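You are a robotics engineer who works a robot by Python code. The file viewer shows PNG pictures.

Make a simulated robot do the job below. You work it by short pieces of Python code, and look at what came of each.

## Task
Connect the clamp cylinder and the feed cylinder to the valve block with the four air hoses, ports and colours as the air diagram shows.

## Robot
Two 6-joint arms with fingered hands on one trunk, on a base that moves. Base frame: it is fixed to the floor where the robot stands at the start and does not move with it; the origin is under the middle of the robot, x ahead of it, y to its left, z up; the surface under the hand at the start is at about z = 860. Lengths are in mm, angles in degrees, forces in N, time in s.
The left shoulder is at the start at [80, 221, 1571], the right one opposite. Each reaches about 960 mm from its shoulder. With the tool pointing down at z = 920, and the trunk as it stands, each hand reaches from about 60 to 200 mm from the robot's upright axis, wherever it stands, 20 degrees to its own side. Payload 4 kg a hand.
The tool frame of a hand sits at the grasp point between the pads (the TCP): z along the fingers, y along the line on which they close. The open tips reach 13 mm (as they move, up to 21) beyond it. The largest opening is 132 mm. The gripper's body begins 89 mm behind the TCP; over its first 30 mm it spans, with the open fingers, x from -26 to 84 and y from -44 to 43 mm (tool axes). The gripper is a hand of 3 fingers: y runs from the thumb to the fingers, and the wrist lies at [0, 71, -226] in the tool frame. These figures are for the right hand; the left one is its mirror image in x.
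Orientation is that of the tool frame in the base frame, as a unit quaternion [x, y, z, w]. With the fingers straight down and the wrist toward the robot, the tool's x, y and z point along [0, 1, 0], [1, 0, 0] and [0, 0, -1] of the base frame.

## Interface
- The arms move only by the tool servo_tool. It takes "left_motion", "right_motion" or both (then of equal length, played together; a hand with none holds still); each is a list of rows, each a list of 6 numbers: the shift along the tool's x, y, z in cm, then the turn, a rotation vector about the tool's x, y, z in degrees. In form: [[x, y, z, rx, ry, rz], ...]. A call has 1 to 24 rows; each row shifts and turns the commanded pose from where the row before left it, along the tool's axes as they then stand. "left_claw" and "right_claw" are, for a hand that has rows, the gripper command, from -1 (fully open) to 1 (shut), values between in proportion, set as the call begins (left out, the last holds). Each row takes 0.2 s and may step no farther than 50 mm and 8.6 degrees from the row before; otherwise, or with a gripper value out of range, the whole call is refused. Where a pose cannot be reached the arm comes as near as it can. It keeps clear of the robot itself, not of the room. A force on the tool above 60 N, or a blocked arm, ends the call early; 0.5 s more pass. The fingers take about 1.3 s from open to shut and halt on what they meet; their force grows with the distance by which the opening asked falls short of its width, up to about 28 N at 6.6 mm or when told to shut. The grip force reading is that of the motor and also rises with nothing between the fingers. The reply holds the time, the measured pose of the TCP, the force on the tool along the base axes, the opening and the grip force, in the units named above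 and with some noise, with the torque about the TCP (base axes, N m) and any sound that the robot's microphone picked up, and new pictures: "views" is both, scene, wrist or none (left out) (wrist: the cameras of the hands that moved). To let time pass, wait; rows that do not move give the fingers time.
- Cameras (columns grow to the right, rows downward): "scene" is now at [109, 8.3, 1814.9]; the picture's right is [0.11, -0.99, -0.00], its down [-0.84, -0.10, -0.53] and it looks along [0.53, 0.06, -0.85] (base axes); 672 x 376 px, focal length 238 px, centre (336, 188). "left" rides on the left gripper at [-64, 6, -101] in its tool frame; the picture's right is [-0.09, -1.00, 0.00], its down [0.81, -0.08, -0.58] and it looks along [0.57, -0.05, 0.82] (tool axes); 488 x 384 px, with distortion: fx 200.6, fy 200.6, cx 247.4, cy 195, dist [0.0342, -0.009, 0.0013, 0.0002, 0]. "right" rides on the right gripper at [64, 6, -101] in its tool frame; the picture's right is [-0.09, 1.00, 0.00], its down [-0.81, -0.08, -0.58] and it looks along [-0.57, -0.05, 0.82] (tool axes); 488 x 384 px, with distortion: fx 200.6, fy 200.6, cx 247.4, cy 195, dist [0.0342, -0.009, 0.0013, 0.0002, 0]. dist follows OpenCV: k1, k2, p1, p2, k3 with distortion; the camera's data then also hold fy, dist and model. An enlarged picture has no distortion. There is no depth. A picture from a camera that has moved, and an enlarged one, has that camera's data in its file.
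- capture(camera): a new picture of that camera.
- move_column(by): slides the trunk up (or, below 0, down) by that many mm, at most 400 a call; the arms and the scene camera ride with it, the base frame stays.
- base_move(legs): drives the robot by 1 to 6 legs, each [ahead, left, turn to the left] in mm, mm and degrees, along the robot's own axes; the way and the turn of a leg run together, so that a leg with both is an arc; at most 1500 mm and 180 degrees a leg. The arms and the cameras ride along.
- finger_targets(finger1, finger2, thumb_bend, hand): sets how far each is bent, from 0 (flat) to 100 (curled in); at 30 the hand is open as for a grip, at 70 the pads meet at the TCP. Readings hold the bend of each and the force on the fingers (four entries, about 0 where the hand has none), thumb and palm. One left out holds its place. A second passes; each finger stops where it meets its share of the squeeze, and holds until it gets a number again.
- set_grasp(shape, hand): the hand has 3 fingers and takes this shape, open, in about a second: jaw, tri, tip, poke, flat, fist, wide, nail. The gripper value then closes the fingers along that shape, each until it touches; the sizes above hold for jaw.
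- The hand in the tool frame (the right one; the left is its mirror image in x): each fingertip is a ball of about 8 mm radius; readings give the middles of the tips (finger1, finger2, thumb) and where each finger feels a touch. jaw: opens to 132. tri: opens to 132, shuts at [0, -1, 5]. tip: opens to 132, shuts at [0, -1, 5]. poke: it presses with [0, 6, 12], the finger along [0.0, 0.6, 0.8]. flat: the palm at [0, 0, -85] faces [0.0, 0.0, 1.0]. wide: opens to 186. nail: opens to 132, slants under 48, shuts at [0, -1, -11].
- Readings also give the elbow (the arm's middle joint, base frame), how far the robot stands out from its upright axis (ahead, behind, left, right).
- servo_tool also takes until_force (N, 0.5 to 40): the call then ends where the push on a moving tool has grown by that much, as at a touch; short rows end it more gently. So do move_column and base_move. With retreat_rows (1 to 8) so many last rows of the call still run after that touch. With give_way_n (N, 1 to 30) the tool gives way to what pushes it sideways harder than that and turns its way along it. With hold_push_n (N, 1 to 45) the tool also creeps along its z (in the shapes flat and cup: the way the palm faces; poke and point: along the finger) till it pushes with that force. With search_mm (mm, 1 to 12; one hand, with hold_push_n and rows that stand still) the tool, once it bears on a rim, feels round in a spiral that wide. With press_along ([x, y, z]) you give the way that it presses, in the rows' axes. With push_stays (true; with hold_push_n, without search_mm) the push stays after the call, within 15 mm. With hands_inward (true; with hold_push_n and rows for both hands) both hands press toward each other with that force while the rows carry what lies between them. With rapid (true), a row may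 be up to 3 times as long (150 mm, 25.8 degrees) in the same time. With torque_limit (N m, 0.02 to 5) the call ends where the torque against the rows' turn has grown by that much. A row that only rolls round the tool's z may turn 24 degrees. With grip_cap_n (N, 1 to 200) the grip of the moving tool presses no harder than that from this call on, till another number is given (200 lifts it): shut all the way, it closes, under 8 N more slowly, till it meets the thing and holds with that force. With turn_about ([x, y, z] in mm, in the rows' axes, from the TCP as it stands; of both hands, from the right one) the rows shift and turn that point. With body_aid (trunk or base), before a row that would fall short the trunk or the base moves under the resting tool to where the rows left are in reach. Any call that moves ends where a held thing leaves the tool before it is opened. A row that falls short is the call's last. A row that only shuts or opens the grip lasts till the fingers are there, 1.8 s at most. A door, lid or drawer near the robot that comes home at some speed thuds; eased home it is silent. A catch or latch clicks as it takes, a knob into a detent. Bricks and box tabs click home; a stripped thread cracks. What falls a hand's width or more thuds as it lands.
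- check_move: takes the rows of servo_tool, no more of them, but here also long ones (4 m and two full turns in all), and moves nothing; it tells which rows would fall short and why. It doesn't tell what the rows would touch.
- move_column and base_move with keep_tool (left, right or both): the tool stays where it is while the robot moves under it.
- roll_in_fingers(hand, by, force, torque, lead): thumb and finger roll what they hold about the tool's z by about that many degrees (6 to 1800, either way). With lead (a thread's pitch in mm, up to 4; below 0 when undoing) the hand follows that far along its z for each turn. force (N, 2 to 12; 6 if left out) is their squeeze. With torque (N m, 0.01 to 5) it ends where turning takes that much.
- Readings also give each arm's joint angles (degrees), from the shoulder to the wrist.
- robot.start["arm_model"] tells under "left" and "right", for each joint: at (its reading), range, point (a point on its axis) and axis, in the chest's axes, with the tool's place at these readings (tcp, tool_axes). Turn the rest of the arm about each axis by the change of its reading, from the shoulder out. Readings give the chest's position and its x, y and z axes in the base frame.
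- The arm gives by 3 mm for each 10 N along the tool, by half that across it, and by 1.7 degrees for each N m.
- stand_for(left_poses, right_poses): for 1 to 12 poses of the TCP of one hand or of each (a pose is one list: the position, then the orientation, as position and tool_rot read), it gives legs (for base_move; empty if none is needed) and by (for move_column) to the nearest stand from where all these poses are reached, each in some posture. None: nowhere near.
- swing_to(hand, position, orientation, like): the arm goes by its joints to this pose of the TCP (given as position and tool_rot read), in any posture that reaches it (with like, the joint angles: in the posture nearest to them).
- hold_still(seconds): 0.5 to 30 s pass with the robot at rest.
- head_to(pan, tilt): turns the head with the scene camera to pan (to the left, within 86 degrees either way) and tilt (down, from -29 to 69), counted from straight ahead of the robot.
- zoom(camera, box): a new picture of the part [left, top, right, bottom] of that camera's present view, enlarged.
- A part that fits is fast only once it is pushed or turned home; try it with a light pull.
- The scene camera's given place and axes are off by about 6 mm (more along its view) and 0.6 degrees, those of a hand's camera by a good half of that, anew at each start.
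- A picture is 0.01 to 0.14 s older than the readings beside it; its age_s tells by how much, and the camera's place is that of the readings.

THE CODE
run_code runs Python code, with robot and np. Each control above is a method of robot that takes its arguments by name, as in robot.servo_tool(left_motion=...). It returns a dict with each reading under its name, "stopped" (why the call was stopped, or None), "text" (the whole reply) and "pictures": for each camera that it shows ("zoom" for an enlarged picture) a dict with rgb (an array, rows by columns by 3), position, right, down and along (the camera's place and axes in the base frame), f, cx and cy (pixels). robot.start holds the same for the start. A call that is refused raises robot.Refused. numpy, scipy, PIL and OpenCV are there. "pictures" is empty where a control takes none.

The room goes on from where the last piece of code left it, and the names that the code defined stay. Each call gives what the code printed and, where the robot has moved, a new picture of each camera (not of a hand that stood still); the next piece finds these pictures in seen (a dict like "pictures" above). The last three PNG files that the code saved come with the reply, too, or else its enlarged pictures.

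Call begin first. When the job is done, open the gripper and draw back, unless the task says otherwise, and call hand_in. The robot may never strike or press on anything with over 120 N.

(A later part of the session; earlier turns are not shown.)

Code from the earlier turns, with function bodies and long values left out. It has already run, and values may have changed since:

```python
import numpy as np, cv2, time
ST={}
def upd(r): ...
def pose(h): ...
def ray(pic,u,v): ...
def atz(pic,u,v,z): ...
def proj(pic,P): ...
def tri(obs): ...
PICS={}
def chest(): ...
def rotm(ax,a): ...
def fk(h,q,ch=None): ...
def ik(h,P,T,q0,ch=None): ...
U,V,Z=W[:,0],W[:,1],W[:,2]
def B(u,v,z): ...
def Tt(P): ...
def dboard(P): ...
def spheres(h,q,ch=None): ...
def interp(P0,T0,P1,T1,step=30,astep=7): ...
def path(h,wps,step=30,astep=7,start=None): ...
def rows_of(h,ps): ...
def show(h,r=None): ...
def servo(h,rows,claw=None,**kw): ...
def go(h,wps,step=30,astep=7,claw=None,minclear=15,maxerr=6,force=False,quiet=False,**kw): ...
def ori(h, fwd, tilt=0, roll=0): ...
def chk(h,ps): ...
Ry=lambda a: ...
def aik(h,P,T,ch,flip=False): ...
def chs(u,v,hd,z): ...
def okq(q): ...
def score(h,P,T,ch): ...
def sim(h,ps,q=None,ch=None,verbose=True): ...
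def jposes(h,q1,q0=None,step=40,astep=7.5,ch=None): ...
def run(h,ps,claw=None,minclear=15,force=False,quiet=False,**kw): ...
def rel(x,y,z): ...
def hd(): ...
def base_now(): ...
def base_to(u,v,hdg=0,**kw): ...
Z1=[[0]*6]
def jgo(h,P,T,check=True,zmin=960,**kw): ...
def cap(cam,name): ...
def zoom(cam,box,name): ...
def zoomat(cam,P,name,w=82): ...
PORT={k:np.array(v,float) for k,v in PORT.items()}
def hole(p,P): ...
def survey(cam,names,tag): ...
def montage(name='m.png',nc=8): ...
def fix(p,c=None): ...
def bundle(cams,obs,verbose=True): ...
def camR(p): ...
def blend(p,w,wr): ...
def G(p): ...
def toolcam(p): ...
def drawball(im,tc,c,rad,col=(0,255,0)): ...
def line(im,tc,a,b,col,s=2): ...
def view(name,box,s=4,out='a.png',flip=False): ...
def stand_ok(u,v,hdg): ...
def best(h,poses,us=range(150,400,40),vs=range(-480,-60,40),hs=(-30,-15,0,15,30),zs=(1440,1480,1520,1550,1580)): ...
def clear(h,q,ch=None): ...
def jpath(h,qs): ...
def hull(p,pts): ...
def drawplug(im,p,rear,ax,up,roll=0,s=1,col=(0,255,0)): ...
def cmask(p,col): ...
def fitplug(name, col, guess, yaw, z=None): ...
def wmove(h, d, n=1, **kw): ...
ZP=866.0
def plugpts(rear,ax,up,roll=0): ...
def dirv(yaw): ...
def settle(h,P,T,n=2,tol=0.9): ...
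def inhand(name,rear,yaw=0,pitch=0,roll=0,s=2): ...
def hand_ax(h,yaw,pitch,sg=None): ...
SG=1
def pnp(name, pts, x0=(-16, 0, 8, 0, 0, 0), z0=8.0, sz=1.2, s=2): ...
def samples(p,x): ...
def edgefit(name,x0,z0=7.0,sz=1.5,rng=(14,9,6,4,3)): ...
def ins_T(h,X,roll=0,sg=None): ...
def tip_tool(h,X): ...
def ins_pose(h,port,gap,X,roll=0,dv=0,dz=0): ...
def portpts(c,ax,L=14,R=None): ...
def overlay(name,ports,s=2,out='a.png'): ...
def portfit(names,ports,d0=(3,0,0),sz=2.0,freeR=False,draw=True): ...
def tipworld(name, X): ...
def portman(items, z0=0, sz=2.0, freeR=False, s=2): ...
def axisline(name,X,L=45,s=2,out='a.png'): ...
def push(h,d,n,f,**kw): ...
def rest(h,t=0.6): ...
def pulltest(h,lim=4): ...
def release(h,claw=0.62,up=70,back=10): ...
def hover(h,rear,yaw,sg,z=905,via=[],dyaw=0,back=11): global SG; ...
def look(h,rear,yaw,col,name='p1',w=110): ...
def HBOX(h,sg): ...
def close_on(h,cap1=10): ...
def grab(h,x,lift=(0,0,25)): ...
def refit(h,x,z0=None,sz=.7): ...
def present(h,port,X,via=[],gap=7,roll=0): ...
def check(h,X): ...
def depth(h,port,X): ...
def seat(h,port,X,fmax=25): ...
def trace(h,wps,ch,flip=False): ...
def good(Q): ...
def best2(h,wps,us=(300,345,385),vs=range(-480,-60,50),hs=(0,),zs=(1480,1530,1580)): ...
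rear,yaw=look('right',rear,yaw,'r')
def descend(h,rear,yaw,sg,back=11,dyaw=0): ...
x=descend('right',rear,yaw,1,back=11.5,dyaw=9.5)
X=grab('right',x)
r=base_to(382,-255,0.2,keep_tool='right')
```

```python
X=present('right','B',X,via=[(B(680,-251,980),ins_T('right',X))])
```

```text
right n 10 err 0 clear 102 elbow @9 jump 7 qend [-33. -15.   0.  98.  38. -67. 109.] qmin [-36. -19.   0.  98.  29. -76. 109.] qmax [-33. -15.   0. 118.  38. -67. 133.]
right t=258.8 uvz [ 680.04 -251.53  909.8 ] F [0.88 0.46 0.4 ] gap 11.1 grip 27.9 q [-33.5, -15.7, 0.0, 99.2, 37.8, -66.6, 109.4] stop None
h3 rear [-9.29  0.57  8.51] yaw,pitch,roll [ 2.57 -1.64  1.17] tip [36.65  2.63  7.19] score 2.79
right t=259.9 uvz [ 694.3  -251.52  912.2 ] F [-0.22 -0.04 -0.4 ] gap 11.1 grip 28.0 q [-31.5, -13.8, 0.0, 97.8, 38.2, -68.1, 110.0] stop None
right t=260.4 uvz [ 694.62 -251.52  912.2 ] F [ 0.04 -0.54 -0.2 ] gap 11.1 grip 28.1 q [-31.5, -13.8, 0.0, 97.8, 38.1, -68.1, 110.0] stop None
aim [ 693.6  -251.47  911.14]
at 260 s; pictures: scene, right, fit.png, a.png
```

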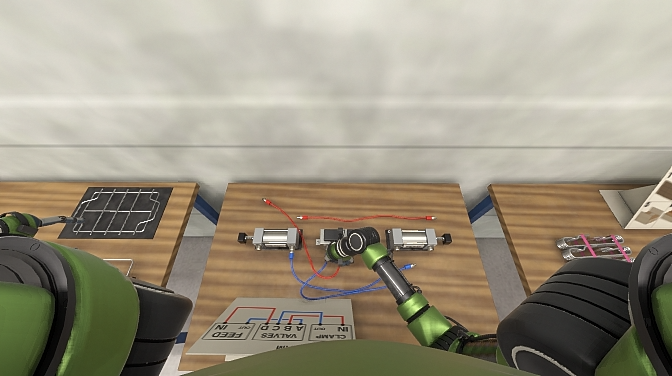

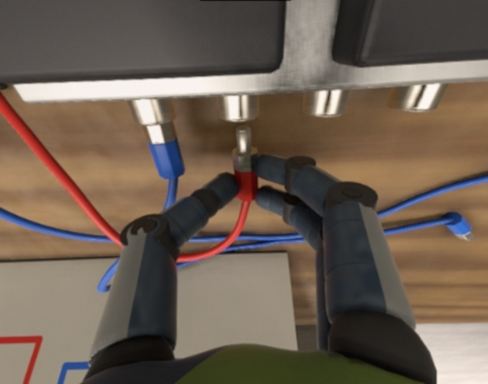

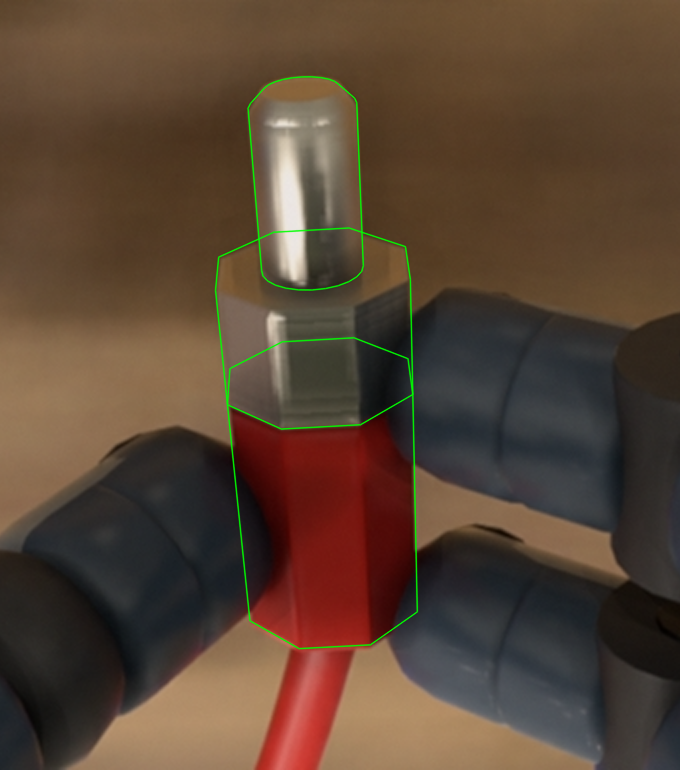

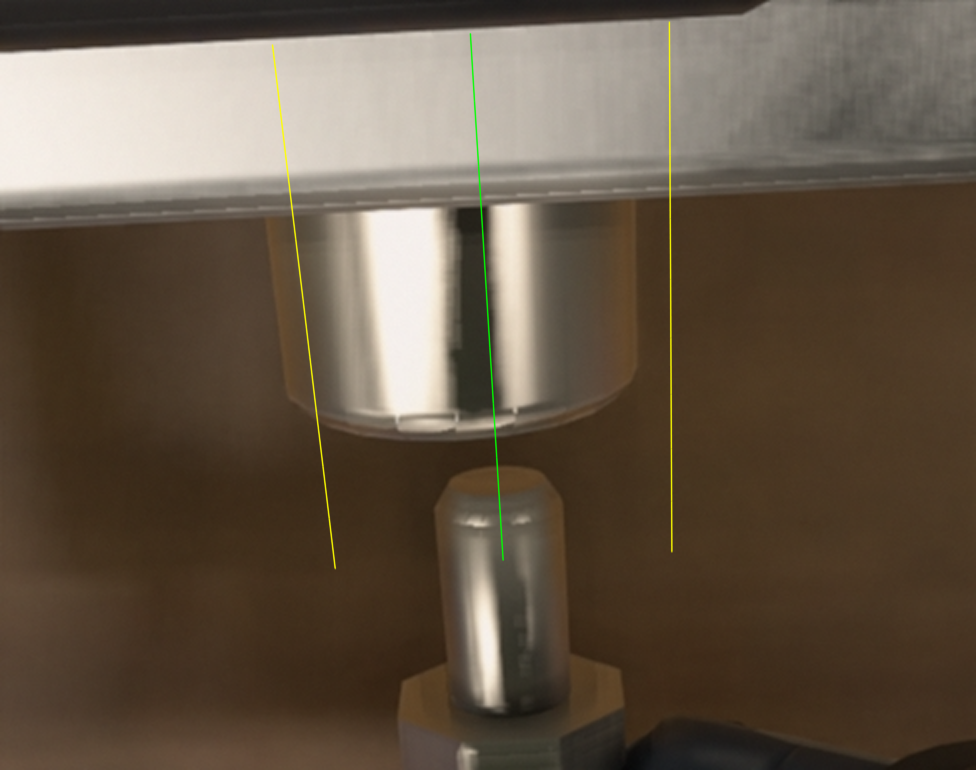

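```python
wmove('right',(1,1.8,-0.7),1)
r=push('right',13,18,4);rest('right');print('depth',depth('right','B',X));check('right',X)
```

```text
right t=264.8 uvz [ 704.1  -249.37  911.2 ] F [-0.23 -3.07 -0.7 ] gap 11.2 grip 28.3 q [-31.2, -12.3, 0.0, 96.6, 37.9, -68.4, 110.3] stop stopped in row 16 (right hand): the force on the tool changed by as much as was asked; the commanded pose now lies on the row's line, as far along as the tool got
right uvz [ 704.13 -249.27  911.3 ] Fmean [-0.44 -2.6   0.34] M [-0.03 -0.   -0.14] ff [14.8, 13.1, 0.0, 0.0, 25.1, 0.1]
depth 3.5084476159259896
at 265 s; pictures: scene, right, a.png
```

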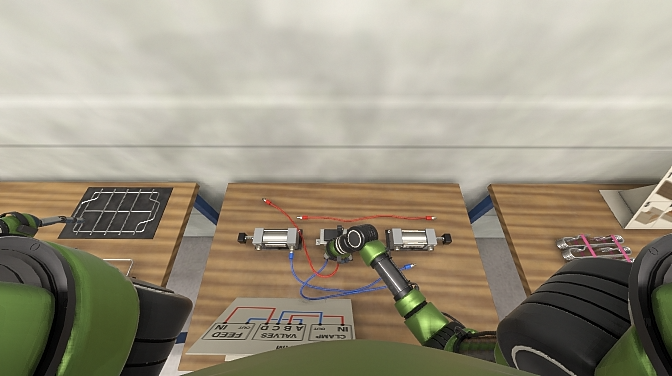

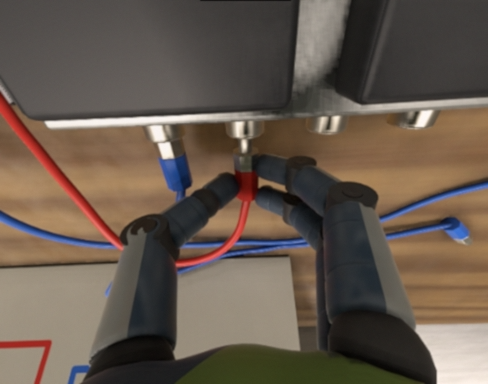

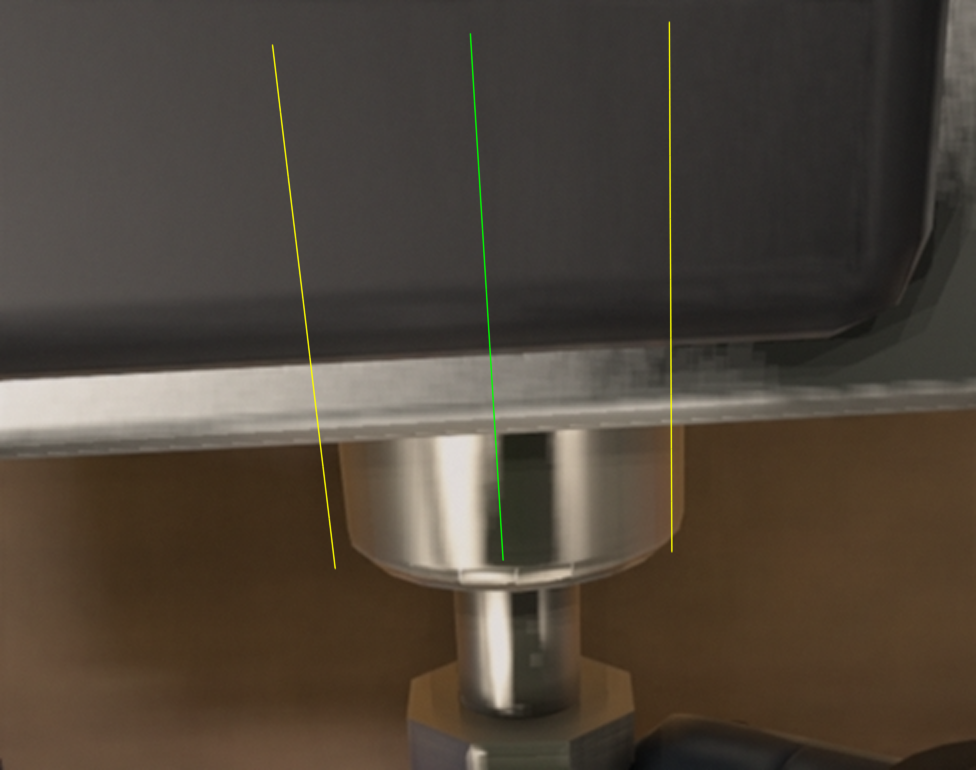

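```python
wmove('right',(0,-1.2,0),1)
def finish(h,port,X,claw=0.64):
    ok=seat(h,port,X)
    if not ok: check(h,X);return False
    F=pulltest(h)
    if F<3 or depth(h,port,X)<10: print('PULL TEST DOUBT');check(h,X);return False
    release(h,claw);zoomat(h,B(*PORT[port])-15*U,'i1',w=130);return True
ok=finish('right','B',X)
```

```text
right uvz [ 705.47 -249.69  911.7 ] Fmean [-4.97 -1.21  1.33] M [-0.   -0.04 -0.07] ff [13.5, 13.9, 0.1, 0.0, 25.8, 0.0]
   depth 4.8 snap False [] None
right uvz [ 708.12 -249.27  910.1 ] Fmean [-4.15 -1.66  2.55] M [-0.03 -0.05 -0.05] ff [13.8, 13.6, 0.0, 0.0, 25.7, 0.0]
   depth 7.5 snap False [] None
right uvz [ 709.74 -250.1   911.1 ] Fmean [-7.19  0.12  2.64] M [ 0.    0.   -0.03] ff [13.0, 13.7, 0.0, 0.1, 26.7, 0.1]
   depth 9.1 snap False [] None
right uvz [ 709.87 -250.03  911.2 ] Fmean [-11.55  -0.53   2.83] M [-0.   -0.04 -0.02] ff [13.4, 13.8, 0.0, 0.0, 26.8, 0.1]
   depth 9.2 snap False [] None
right uvz [ 712.05 -250.09  910.  ] Fmean [-15.83  -0.96   3.43] M [-0.02  0.01 -0.08] ff [13.7, 13.6, 0.0, 0.0, 26.0, 0.0]
   depth 11.4 snap False [] None
right uvz [ 717.05 -250.2   911.  ] Fmean [-14.61  -2.35   4.11] M [-0.04 -0.03 -0.06] ff [13.9, 14.0, 0.1, 0.0, 25.5, 0.0]
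   depth 16.4 snap True ['heard: snap'] None
right uvz [ 717.02 -250.3   911.  ] Fmean [-14.06  -2.27   3.83] M [-0.03 -0.02 -0.07] ff [13.9, 13.9, 0.0, 0.0, 25.5, 0.1]
right uvz [ 716.64 -250.18  911.1 ] Fmean [-7.84 -2.88  2.92] M [-0.02 -0.03 -0.08] ff [13.8, 14.2, 0.1, 0.0, 25.1, 0.1]
right uvz [ 714.89 -249.41  910.9 ] Fmean [-1.71 -2.91  1.81] M [-0.05 -0.05 -0.11] ff [13.7, 14.2, 0.1, 0.0, 24.5, 0.0]
right uvz [ 714.7  -249.35  910.9 ] Fmean [ 1.11 -3.34  1.77] M [-0.   -0.08 -0.05] ff [13.6, 14.0, 0.0, 0.1, 24.5, 0.0]
right uvz [ 714.54 -249.51  911.  ] Fmean [ 3.3  -1.44  1.05] M [-0.03 -0.01 -0.04] ff [13.0, 13.3, 0.0, 0.0, 25.3, 0.0]
moved back 2.509734651895883 pull 3.300038479867029
right t=280.0 uvz [ 713.13 -248.65  909.4 ] F [-0.71  1.06 -0.5 ] gap 24.5 grip 0.1 q [-30.1, -11.1, 0.0, 95.2, 38.3, -69.0, 109.1] stop None
right t=281.4 uvz [ 711.66 -249.34  930.1 ] F [ 0.81  0.58 -1.2 ] gap 24.5 grip 0.1 q [-30.4, -12.0, 0.0, 99.4, 37.5, -71.4, 111.5] stop None
right t=282.4 uvz [ 703.05 -249.04  980.4 ] F [-0.5  -0.26  0.5 ] gap 24.5 grip 0.0 q [-31.3, -13.8, 0.0, 109.4, 35.9, -77.5, 117.3] stop None
at 282 s; pictures: scene, right, i1.png
```

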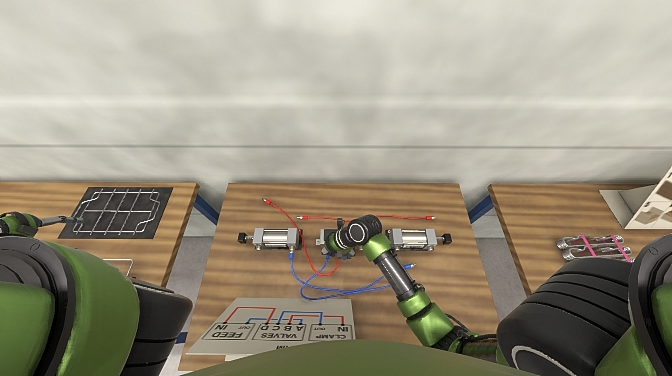

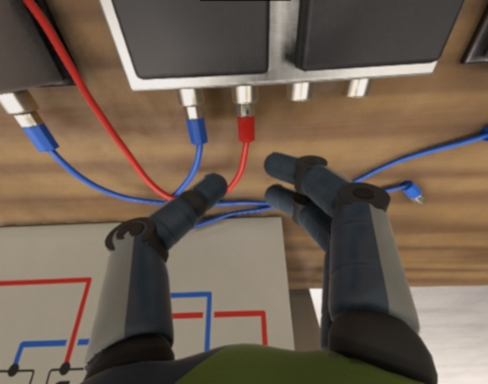

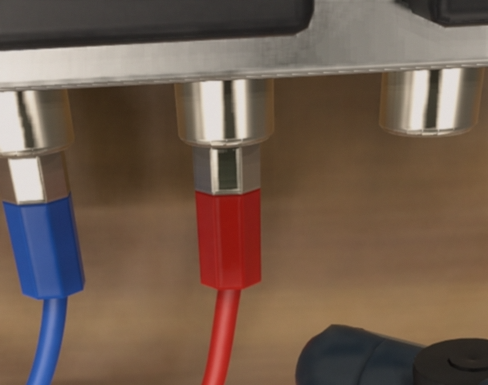

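```python
s3=PICS['s3'];print([Tt(atz(s3,*uv,ZP)).round(0) for uv in[(492,198),(518,190)]])
go('right',[(B(690,-400,985),ori('right',165)),(B(650,-480,960),ori('right',140))],step=30,astep=6,claw=0.2);upd(robot.hold_still(seconds=0.5))
rear,yaw=look('right',B(677,-490,ZP),-72,'b','p1',w=130)
rear2,yaw2=look('right',B(604,-437,ZP),-140,'b','p2',w=130)
```

```text
[array([ 675., -520.,  866.]), array([ 688., -564.,  866.])]
right n 11 err 0 clear 95 elbow @10 jump 6 qend [ 23. -34.   0. 119.  39. -75. 100.] qmin [-27. -34.   0. 111.  36. -82. 100.] qmax [ 23. -16.   0. 119.  39. -75. 116.]
right t=285.0 uvz [ 658.98 -457.64  966.6 ] F [0.62 0.64 0.7 ] gap 53.2 grip 0.0 q [16.4, -33.0, 0.0, 119.8, 39.4, -76.8, 101.1] stop None
  >> right hand out of reach, approached as far as the arm can: row 10 (row 10: the arm would meet the robot's body; short by 6.0 mm and 2.0 degrees)
p1 rear [ 679.3 -509.1  866. ] yaw -76.2 cost 0.066
p2 rear [ 617.03 -450.26  866.  ] yaw -133.3 cost 0.071
at 286 s; pictures: scene, right, fit_p1.png, fit_p2.png
```

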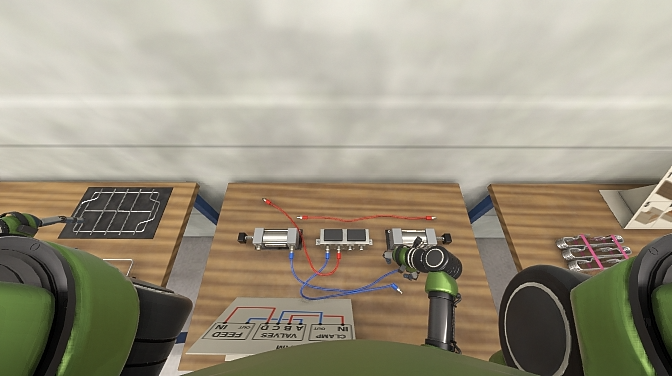

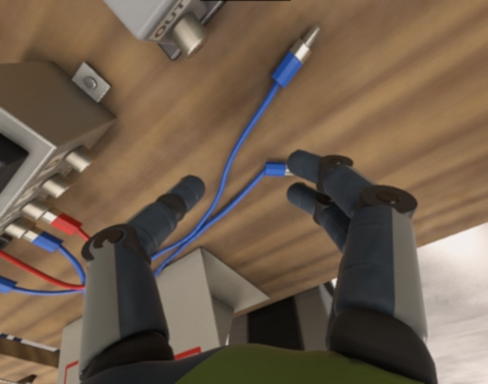

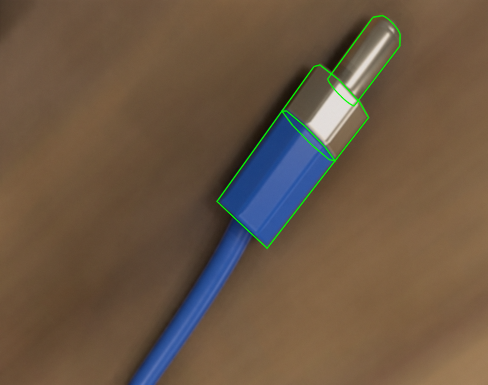

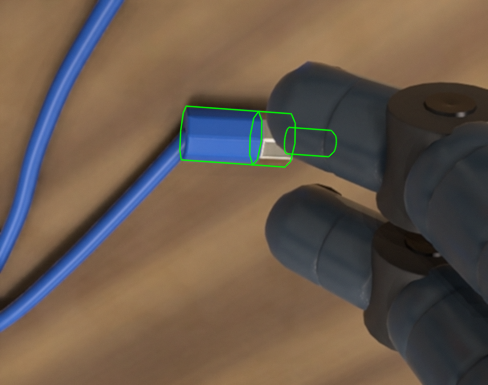

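```python
def okq(q):
    return q is not None and abs(q[0])<100 and -18<q[1]<118 and 10<q[3]<142 and abs(q[4])<158 and 8<abs(q[5])<109 and abs(q[6])<167
def wlist(h,rear,yaw,sg,port,X,zc=960,roll=0):
    global SG;SG=sg
    fwd=yaw+(180 if (h=='right')==(sg>0) else 0);g=Tt(rear+11*dirv(yaw));Pi,Ti=ins_pose(h,port,19,X,roll)
    return [(B(g[0],g[1],872),ori(h,fwd)),(B(g[0],g[1],zc),ori(h,fwd)),(np.r_[Pi[:2],zc],Ti),(Pi,Ti),ins_pose(h,port,-14,X,roll)]
X0=np.array([-10,1,8.4,-2,0,0.])
w1=wlist('right',rear,yaw,1,'C',X0);w2=wlist('right',rear2,yaw2,1,'fOUT',X0)
for w in(w1,w2):
    L=best2('right',w,us=(100,150,200,250,300),zs=(1530,1580));print(len(L),*L[:6],sep='\n')
for u,v in((200,-250),(200,-150),(250,-150),(150,-100)):
    print(u,v,trace('right',w2,chs(u,v,0,1580))[[0,-1]].round(0))
```

```text
81
(120, 250, -330, 0, 1580, False, 74, 38, 39, 73, 166)
(109, 200, -330, 0, 1580, False, 63, 39, 39, 73, 165)
(104, 150, -330, 0, 1580, False, 48, 41, 38, 73, 165)
(95, 150, -330, 0, 1530, False, 62, 38, 47, 79, 166)
(93, 250, -280, 0, 1580, False, 78, 39, 41, 77, 154)
(90, 100, -330, 0, 1530, False, 45, 40, 45, 77, 166)
0
200 -250 [[ -12.  -12.    0.   89.  -38.  -59. -110.]
 [  10.   11.    0.   71.   39.  -89. -281.]]
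200 -150 [[   8.  -12.    0.   90.  -30.  -48. -130.]
 [  22.   16.    0.   64.   37.  -95. -291.]]
250 -150 [[   9.  -19.    0.   96.  -30.  -46. -131.]
 [  25.    8.    0.   75.   37.  -99. -292.]]
150 -100 [[  15.   -3.    0.   81.  -26.  -45. -139.]
 [  25.   30.    0.   42.   36.  -90. -299.]]
at 286 s; pictures: none, as the robot has not moved
```

```python
r=base_to(235,-275,0.1,keep_tool='right');show('right',r);print(Tt(ST['chest position']))
def hover(h,rear,yaw,sg,z=905,via=[],dyaw=0,back=11,side=0,claw=0.58):
    global SG;SG=sg
    fwd=yaw+dyaw+(180 if (h=='right')==(sg>0) else 0);g=rear+back*dirv(yaw)+side*dirv(yaw+90);Pa=np.array([g[0],g[1],z]);Tg=ori(h,fwd)
    go(h,via+[(Pa,Tg)],step=25,astep=6,claw=claw);upd(robot.hold_still(seconds=0.5));print('aim',Tt(Pa));return Pa,Tg
hover('right',rear,yaw,1,z=945,side=-6,claw=0.62)
rear,yaw=look('right',rear,yaw,'b')
```

```text
base (array([ 237.95, -274.24]), 0.0) None t 289.3
right t=289.3 uvz [ 661.73 -458.93  965.2 ] F [-0.42  0.34  0.3 ] gap 53.2 grip 0.0 q [4.6, -11.4, 0.0, 104.9, 36.0, -74.9, 114.9] stop None
[ 239.49 -271.69 1583.9 ]
right n 8 err 0 clear 139 elbow @0 jump 6 qend [  8. -13.   0. 102.  18. -53. 152.] qmin [  5. -13.   0. 102.  18. -72. 119.] qmax [  8. -11.   0. 104.  35. -53. 152.]
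right t=292.0 uvz [ 676.09 -521.44  945.9 ] F [ 0.94  0.33 -0.5 ] gap 24.9 grip 0.0 q [8.9, -13.1, 0.0, 103.0, 18.6, -53.6, 150.8] stop None
aim [ 676.11 -521.22  945.  ]
p1 rear [ 679.36 -509.44  866.  ] yaw -76.7 cost 0.048
at 293 s; pictures: scene, right, left, fit_p1.png
```

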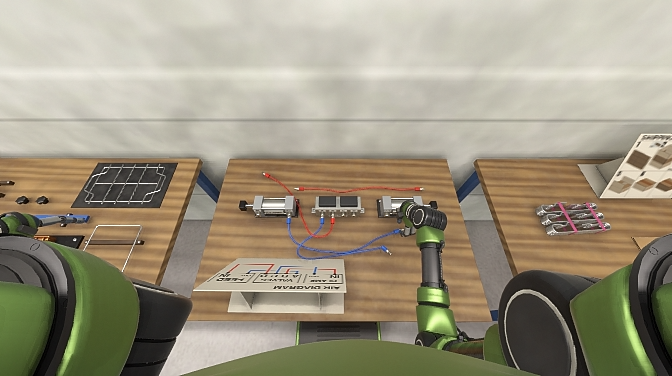

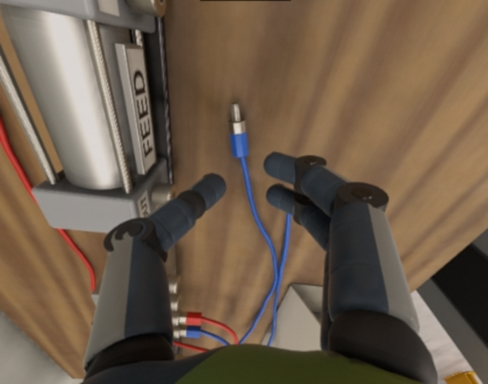

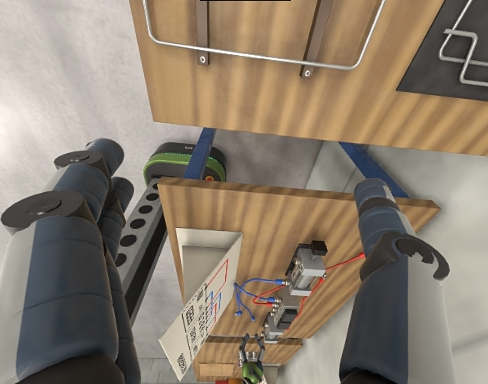

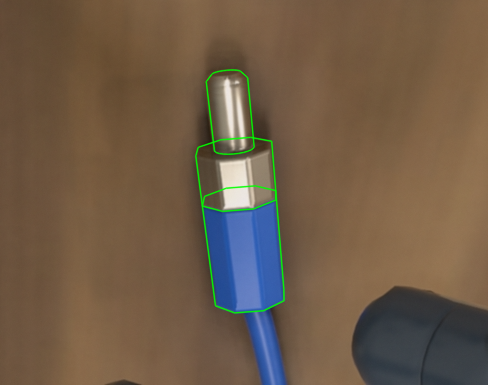

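```python
def descend(h,rear,yaw,sg,back=11,dyaw=0,side=0,z=886,claw=0.58):
    Pa,Tg=hover(h,rear,yaw,sg,z=z,back=back,dyaw=dyaw,side=side,claw=claw)
    if z>890:
        r=wmove(h,(0,0,886-z),int((z-886)/2.5),until_force=2.5);show(h,r)
        if r['stopped']: return None
    r=wmove(h,(0,0,-16),12,until_force=2);show(h,r);upd(robot.hold_still(seconds=0.5))
    zoom(h,HBOX(h,sg),'h1');import os;os.remove('h1.png');P,T=pose(h);z0=P[2]-ZP
    a=T.T@dirv(yaw);r0=T.T@(rear-P)
    return edgefit('h1',[r0[0],r0[1],z0,np.degrees(np.arcsin(a[1])),0,0],z0=z0,sz=.6)
x=descend('right',rear,yaw,1,back=11.5,dyaw=-2,side=-1.5,z=930,claw=0.62)
```

```text
right n 1 err 0 clear 141 elbow @0 jump 4 qend [  8. -12.   0.  99.  16. -50. 155.] qmin [  8. -12.   0.  99.  16. -50. 155.] qmax [  8. -12.   0.  99.  16. -50. 155.]
right t=293.3 uvz [ 680.35 -522.89  929.9 ] F [-0.91 -0.55  0.7 ] gap 24.9 grip 0.1 q [7.7, -12.4, 0.0, 99.7, 15.7, -49.9, 154.8] stop None
aim [ 680.55 -520.97  930.  ]
right t=297.6 uvz [ 679.66 -521.1   885.6 ] F [ 0.35 -0.22  0.4 ] gap 24.9 grip 0.0 q [7.5, -10.9, 0.0, 90.9, 17.5, -42.9, 152.1] stop None
right t=300.4 uvz [ 680.61 -521.4   873.7 ] F [-0.33  0.63  1.2 ] gap 25.2 grip 0.2 q [7.6, -10.4, 0.0, 88.4, 18.3, -41.0, 151.1] stop stopped in row 11 (right hand): the force on the tool changed by as much as was asked; the commanded pose now lies on the row's line, as far along as the tool got
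h1 rear [-11.07  -1.3    8.34] yaw,pitch,roll [-2.61  0.75 -2.24] tip [34.88 -3.4   8.95] score 2.79
at 301 s; pictures: scene, right, fit.png
```

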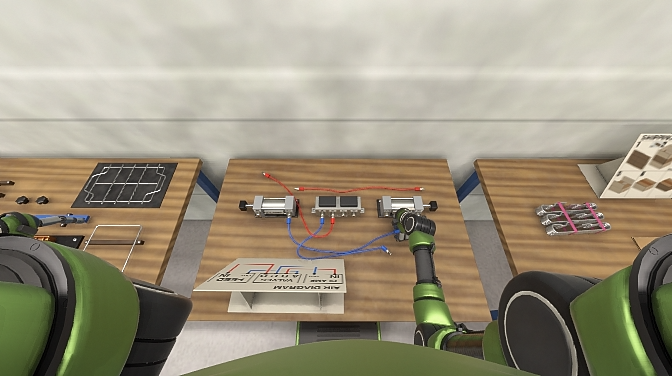

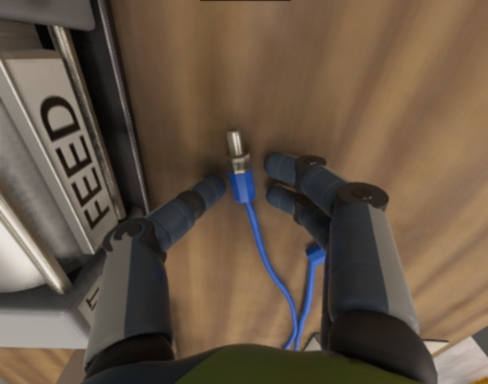

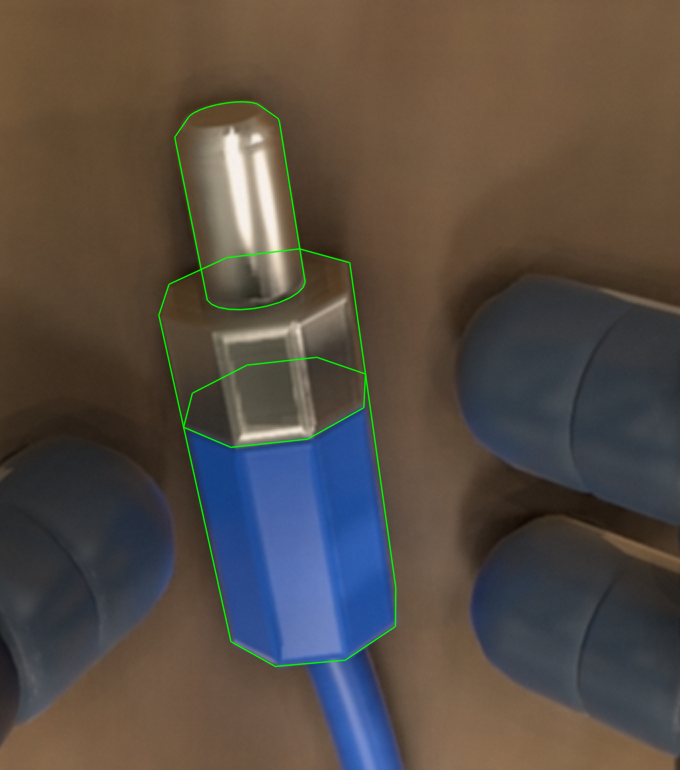

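```python
x[1]+=2
X=grab('right',x,lift=(-8,0,25))
go('right',[(B(660,-490,960),ori('right',118)),(B(668,-360,985),ori('right',160))],step=15,astep=5)
zoom('scene',[230,180,440,298],'s3')
```

```text
right t=303.0 uvz [ 680.73 -520.7   873.7 ] F [-1.12 -0.9   3.9 ] gap 13.1 grip 9.8 q [7.6, -10.3, 0.0, 88.2, 18.3, -41.0, 151.0] stop None
right t=303.7 uvz [ 680.51 -520.73  873.4 ] F [-0.58  0.5   1.8 ] gap 13.7 grip 28.3 q [7.6, -10.3, 0.0, 88.2, 18.3, -41.0, 151.1] stop None
[[12.0, 11.0, 4.3], [-12.2, 15.0, 3.9], [-0.3, -12.9, 2.7]] [14.0, 13.7, 0.0, 0.1, 24.6, 0.0] [[11.7, 6.4, 4.3], [-11.5, 9.9, 4.2], [1.1, -8.5, 3.8]]
right t=305.1 uvz [ 673.63 -521.92  897.  ] F [ 0.21  0.67 -1.2 ] gap 13.7 grip 27.8 q [7.8, -12.5, 0.0, 94.4, 17.2, -44.7, 152.5] stop None
[[12.0, 11.0, 4.3], [-12.2, 15.0, 3.9], [-0.3, -12.9, 2.7]] [12.5, 12.6, 0.0, 0.1, 24.9, 0.1]
h3 rear [-10.61   1.06   8.17] yaw,pitch,roll [-6.12 -1.55  3.01] tip [35.11 -3.84  6.93] score 2.83
right n 14 err 0 clear 113 elbow @13 jump 3 qend [-12.  -7.   0. 103.  35. -76. 119.] qmin [-12. -14.   0.  96.  19. -76. 119.] qmax [  7.  -7.   0. 106.  35. -47. 150.]
right t=308.4 uvz [ 667.11 -358.71  986.1 ] F [ 0.67 -0.21  0.7 ] gap 12.8 grip 19.3 q [-11.7, -7.6, 0.0, 104.7, 34.7, -76.1, 119.4] stop None
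at 308 s; pictures: scene, right, fit.png, s3.png
```

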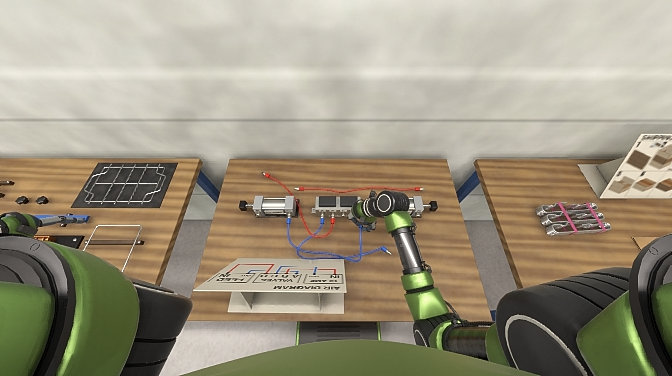

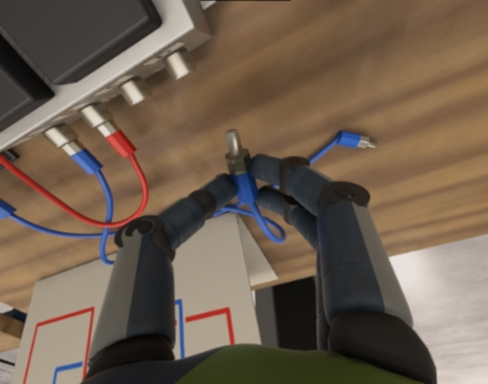

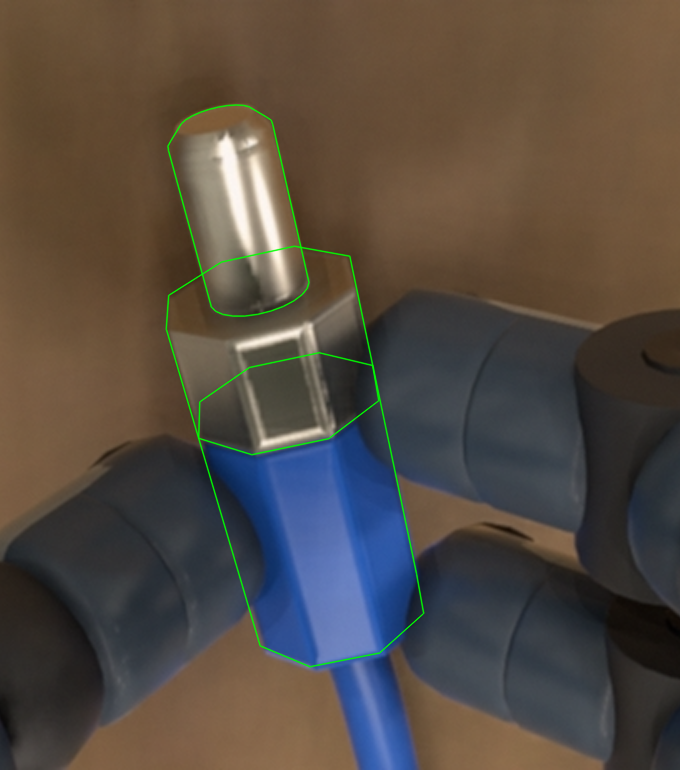

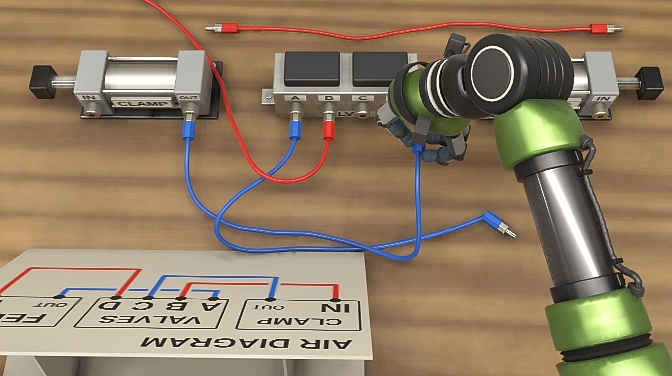

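```python
for n,dv in(('A',1.0),('B',1.3),('C',1.3),('D',1.3)): PORT[n][1]+=dv
X=present('right','C',X);print(ST['right_fingertips'],ST['right_finger forces'],ST.get('right_touch'))
```

```text
right n 9 err 0 clear 86 elbow @8 jump 3 qend [-19.   2.   0.  81.  39. -70. 107.] qmin [-19.  -6.   0.  81.  35. -76. 107.] qmax [-13.   2.   0. 101.  39. -70. 118.]
right t=310.8 uvz [ 681.41 -296.74  911.  ] F [-0.14  0.88 -0.6 ] gap 12.7 grip 20.1 q [-19.4, 1.4, 0.0, 82.7, 38.3, -69.9, 107.7] stop None
h3 rear [-10.32   1.15   7.73] yaw,pitch,roll [-7.65 -0.09  2.93] tip [35.27 -4.97  7.66] score 2.80
right t=311.9 uvz [ 694.87 -296.26  909.6 ] F [ 0.42 -0.66  0.1 ] gap 12.7 grip 19.4 q [-19.2, 2.2, 0.0, 81.6, 38.3, -68.0, 107.2] stop None
right t=312.4 uvz [ 695.  -296.2  909.7] F [-0.19 -0.26 -0.6 ] gap 12.7 grip 19.8 q [-19.2, 2.2, 0.0, 81.6, 38.3, -68.0, 107.2] stop None
aim [ 694.2  -296.4   910.62]
[[12.0, 11.0, 4.3], [-11.5, 13.4, 4.0], [0.6, -13.7, 3.6]] [9.2, 9.5, 0.0, 0.1, 18.2, 0.0] [[11.0, 5.7, 3.5], [-10.1, 7.7, 4.3], [0.8, -8.6, 3.6]]
at 312 s; pictures: scene, right, fit.png, a.png
```

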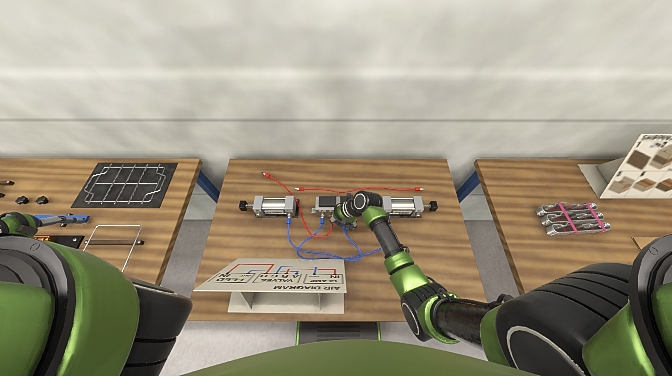

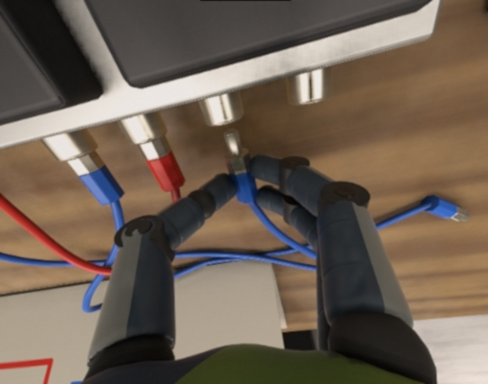

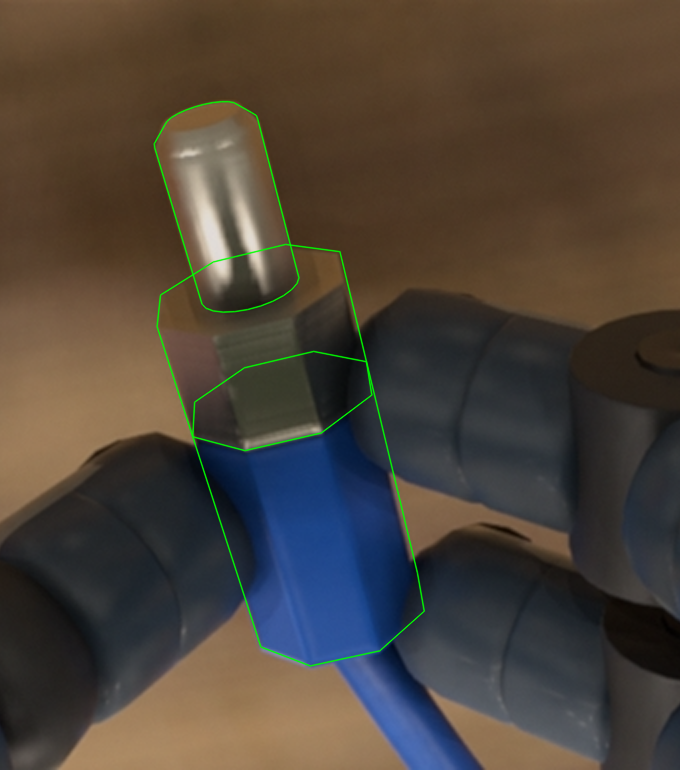

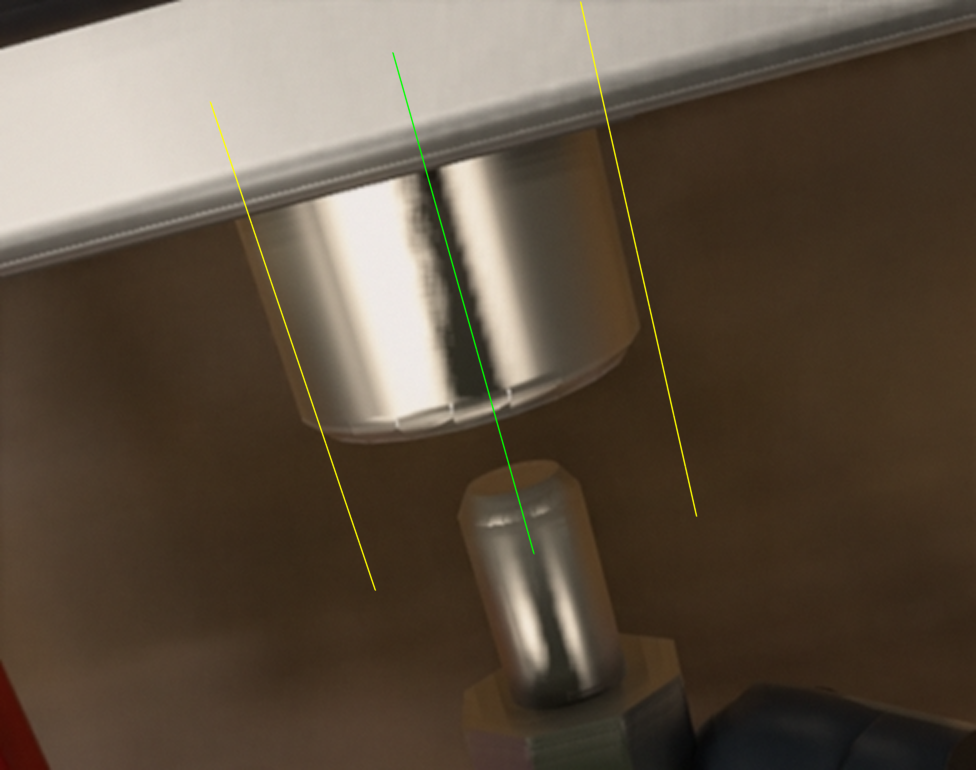

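```python
def insert(h,port,X,trim,claw=0.64):
    wmove(h,trim,1)
    r=push(h,14,18,4);F=Tt(rest(h)[h+'_mean force']);d=depth(h,port,X);print('depth',d)
    if d<2.6: print('not entered');check(h,X);return False
    c=np.array([0,F[1] if abs(F[1])>1.5 else 0,F[2] if abs(F[2])>2 else 0])*0.35
    if np.any(c): wmove(h,np.clip(c,-1.2,1.2),1)
    return finish(h,port,X,claw)
ok=insert('right','C',X,(0.5,0.6,0.7))
```

```text
right t=316.5 uvz [ 705.37 -296.22  911.4 ] F [-1.78  0.67  0.4 ] gap 12.7 grip 27.6 q [-18.7, 3.8, 0.0, 79.8, 38.5, -68.2, 106.7] stop stopped in row 16 (right hand): the force on the tool changed by as much as was asked; the commanded pose now lies on the row's line, as far along as the tool got
right uvz [ 705.4  -296.12  911.6 ] Fmean [-0.54 -0.26 -0.36] M [ 0.01 -0.    0.06] ff [9.6, 9.5, 0.0, 0.1, 18.8, 0.0]
depth 4.232769529214488
right uvz [ 705.72 -296.12  911.2 ] Fmean [-4.47  0.58  0.78] M [0.03 0.   0.05] ff [12.9, 13.6, 0.1, 0.0, 26.4, 0.1]
   depth 4.5 snap False [] None
right uvz [ 708.58 -297.34  910.3 ] Fmean [-4.29  0.46  0.05] M [-0.04  0.01  0.06] ff [12.9, 13.7, 0.0, 0.0, 26.4, 0.0]
   depth 7.4 snap False [] None
right uvz [ 710.75 -296.45  910.2 ] Fmean [-8.75  0.41  1.77] M [ 0.02 -0.02  0.05] ff [13.1, 14.2, 0.0, 0.1, 26.7, 0.1]
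   depth 9.5 snap False [] None
right uvz [ 709.87 -296.9   910.4 ] Fmean [-13.09   3.29   2.34] M [ 0.03 -0.02  0.1 ] ff [12.1, 14.4, 0.0, 0.1, 28.7, 0.0]
   depth 8.6 snap False [] None
right uvz [ 712.07 -295.6   909.5 ] Fmean [-16.4    1.05   2.44] M [ 0.04 -0.    0.06] ff [13.2, 14.6, 0.1, 0.1, 27.8, 0.0]
   depth 10.8 snap False [] None
right uvz [ 716.04 -296.65  909.7 ] Fmean [-14.47   1.68   2.46] M [0.01 0.02 0.02] ff [13.2, 14.2, 0.0, 0.0, 27.7, 0.0]
   depth 14.8 snap True ['heard: snap'] None
right uvz [ 716.04 -296.65  909.7 ] Fmean [-14.64   1.76   2.25] M [0.01 0.01 0.02] ff [13.2, 14.1, 0.0, 0.0, 27.6, 0.0]
right uvz [ 715.72 -296.65  909.8 ] Fmean [-7.78  0.43  0.94] M [-0.02 -0.    0.01] ff [13.3, 13.4, 0.0, 0.0, 26.6, 0.0]
right uvz [ 715.24 -296.5   911.2 ] Fmean [-1.85  0.35 -0.8 ] M [ 0.01 -0.    0.03] ff [11.0, 11.0, 0.0, 0.0, 21.6, 0.0]
right uvz [ 715.09 -296.66  911.1 ] Fmean [-0.81  2.56  0.69] M [-0.    0.02  0.02] ff [11.6, 11.9, 0.0, 0.1, 25.6, 0.0]
right uvz [ 714.8  -296.57  911.1 ] Fmean [4.04 1.   0.24] M [ 0.03 -0.05 -0.02] ff [13.2, 11.9, 0.0, 0.0, 26.0, 0.1]
moved back 1.234672080749192 pull 4.038226760080478
right t=333.0 uvz [ 714.87 -297.01  910.2 ] F [-0.22 -0.35 -0.4 ] gap 22.6 grip 0.0 q [-18.2, 5.1, 0.0, 78.1, 38.7, -68.1, 106.0] stop None
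right t=334.6 uvz [ 712.77 -296.04  931.  ] F [-0.41 -0.29  0.3 ] gap 23.4 grip 0.0 q [-18.3, 4.3, 0.0, 82.8, 37.8, -71.0, 108.6] stop None
right t=335.7 uvz [ 703.45 -298.34  980.3 ] F [ 0.04 -0.22 -0.1 ] gap 23.4 grip 0.0 q [-18.6, 1.9, 0.0, 93.7, 36.3, -77.6, 114.1] stop None
at 336 s; pictures: scene, right, i1.png
```

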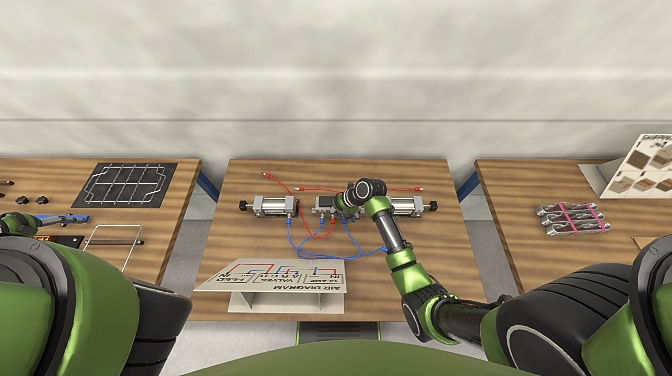

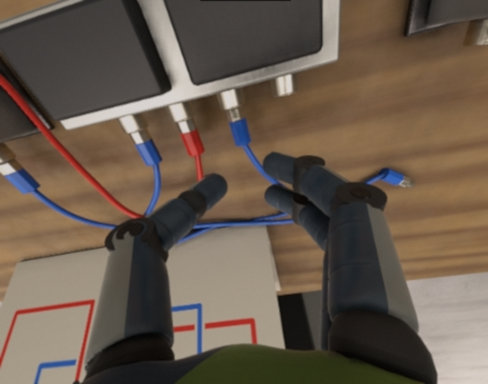

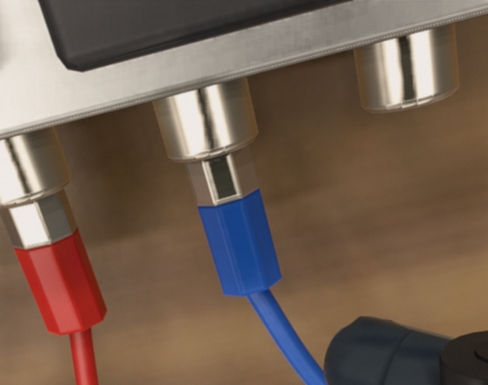

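```python
go('right',[(B(660,-380,990),ori('right',165)),(B(610,-440,950),ori('right',140))],step=30,astep=6,claw=0.0);upd(robot.hold_still(seconds=0.5))
rear,yaw=look('right',rear2,yaw2,'b','p1',w=130)
```

```text
right n 9 err 0 clear 99 elbow @0 jump 3 qend [ -0. -20.   0. 108.  33. -65. 122.] qmin [-16. -20.   0.  96.  33. -81. 112.] qmax [ -0.  -0.   0. 108.  37. -65. 122.]
right t=338.1 uvz [ 608.36 -438.95  949.1 ] F [-0.79  0.15  0.3 ] gap 64.9 grip 0.0 q [0.3, -20.3, 0.0, 109.3, 33.7, -65.2, 121.4] stop None
p1 rear [ 613.89 -448.42  866.  ] yaw -125.9 cost 0.060
at 339 s; pictures: scene, right, fit_p1.png
```

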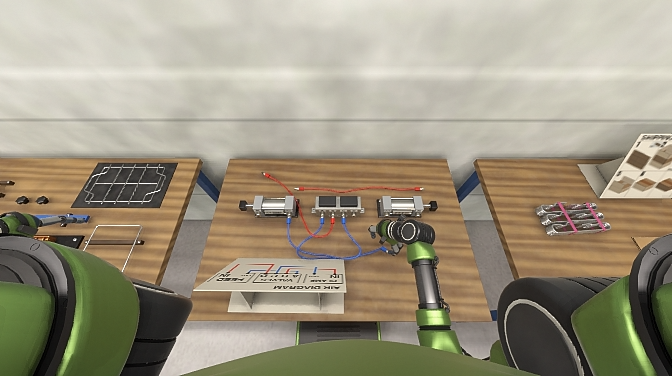

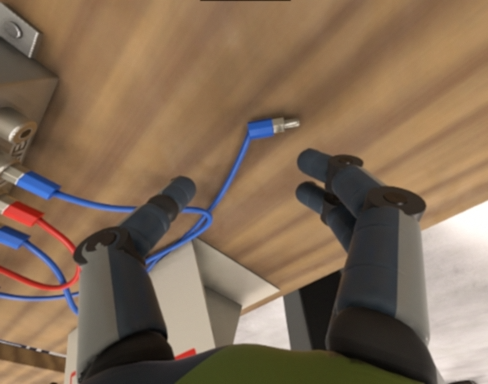

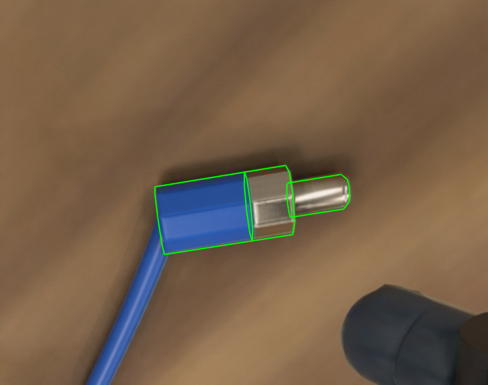

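```python
def sweep_pose(R,yw,off,z):
    # finger1's side pushes the plug 28 mm from its rear
    T=ori('right',yw+270);f1=R+28*dirv(yw)-(15.5+off)*dirv(yw+90);P=f1-T@np.array([12,8,0.]);P[2]=z;return P,T
servo('right',Z1,0.97)
w0=sweep_pose(rear,yaw,7,920);w1=sweep_pose(rear,yaw,7,877.5)
arc=[sweep_pose(rear,yaw+a,0,877.5) for a in(0,15,30,45,62)]
ps=path('right',[w0,w1]+arc,step=25,astep=8);sim('right',ps);t=chk('right',ps)
if 'would fall short' not in t:
    go('right',[w0]);r=go('right',[w1],step=3,until_force=2.5)
    if not r['stopped']:
        r=go('right',arc,step=4,astep=4,until_force=4)
    wmove('right',(-6,0,0),1);wmove('right',(0,0,60),3);servo('right',Z1,0.2);upd(robot.hold_still(seconds=0.5))
    rear,yaw=look('right',rear,yaw+55,'b','p1',w=130)
```

```text
right n 14 err 0 clear 106 hand @3 jump 8 qend [   8.   -7.    0.   86.   33. -102.   56.] qmin [   1.  -24.    0.   86.   33. -102.   56.] qmax [  9.  -7.   0. 108.  41. -58. 118.]
every row is in reach
right n 2 err 0 clear 117 hand @1 jump 5 qend [  2. -24.   0. 107.  37. -63. 113.] qmin [  1. -24.   0. 107.  35. -64. 113.] qmax [  2. -22.   0. 108.  37. -63. 118.]
right t=342.7 uvz [ 573.51 -445.06  921.  ] F [0.57 0.14 0.7 ] gap 0.1 grip 27.7 q [2.2, -24.3, 0.0, 107.1, 37.1, -63.3, 112.0] stop None
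right n 15 err 0 clear 106 hand @14 jump 1 qend [  2. -22.   0.  98.  39. -58. 108.] qmin [  2. -24.   0.  98.  37. -63. 108.] qmax [  2. -22.   0. 106.  39. -58. 112.]
right t=346.3 uvz [ 576.76 -442.41  878.1 ] F [-1.07 -0.4  -0.7 ] gap 0.1 grip 28.3 q [1.4, -22.1, 0.0, 98.2, 39.0, -57.4, 108.5] stop None
right n 19 err 0 clear 109 hand @0 jump 4 qend [   8.   -7.    0.   86.   33. -102.   56.] qmin [   2.  -21.    0.   86.   33. -102.   56.] qmax [  9.  -7.   0.  98.  41. -58. 108.]
right t=350.8 uvz [ 597.64 -477.62  877.6 ] F [-0.4  -0.61 -0.6 ] gap 0.1 grip 28.2 q [8.8, -7.9, 0.0, 86.6, 32.9, -102.1, 55.1] stop None
p1 rear [ 612.29 -448.39  866.  ] yaw -65.7 cost 0.069
at 355 s; pictures: scene, right, fit_p1.png
```

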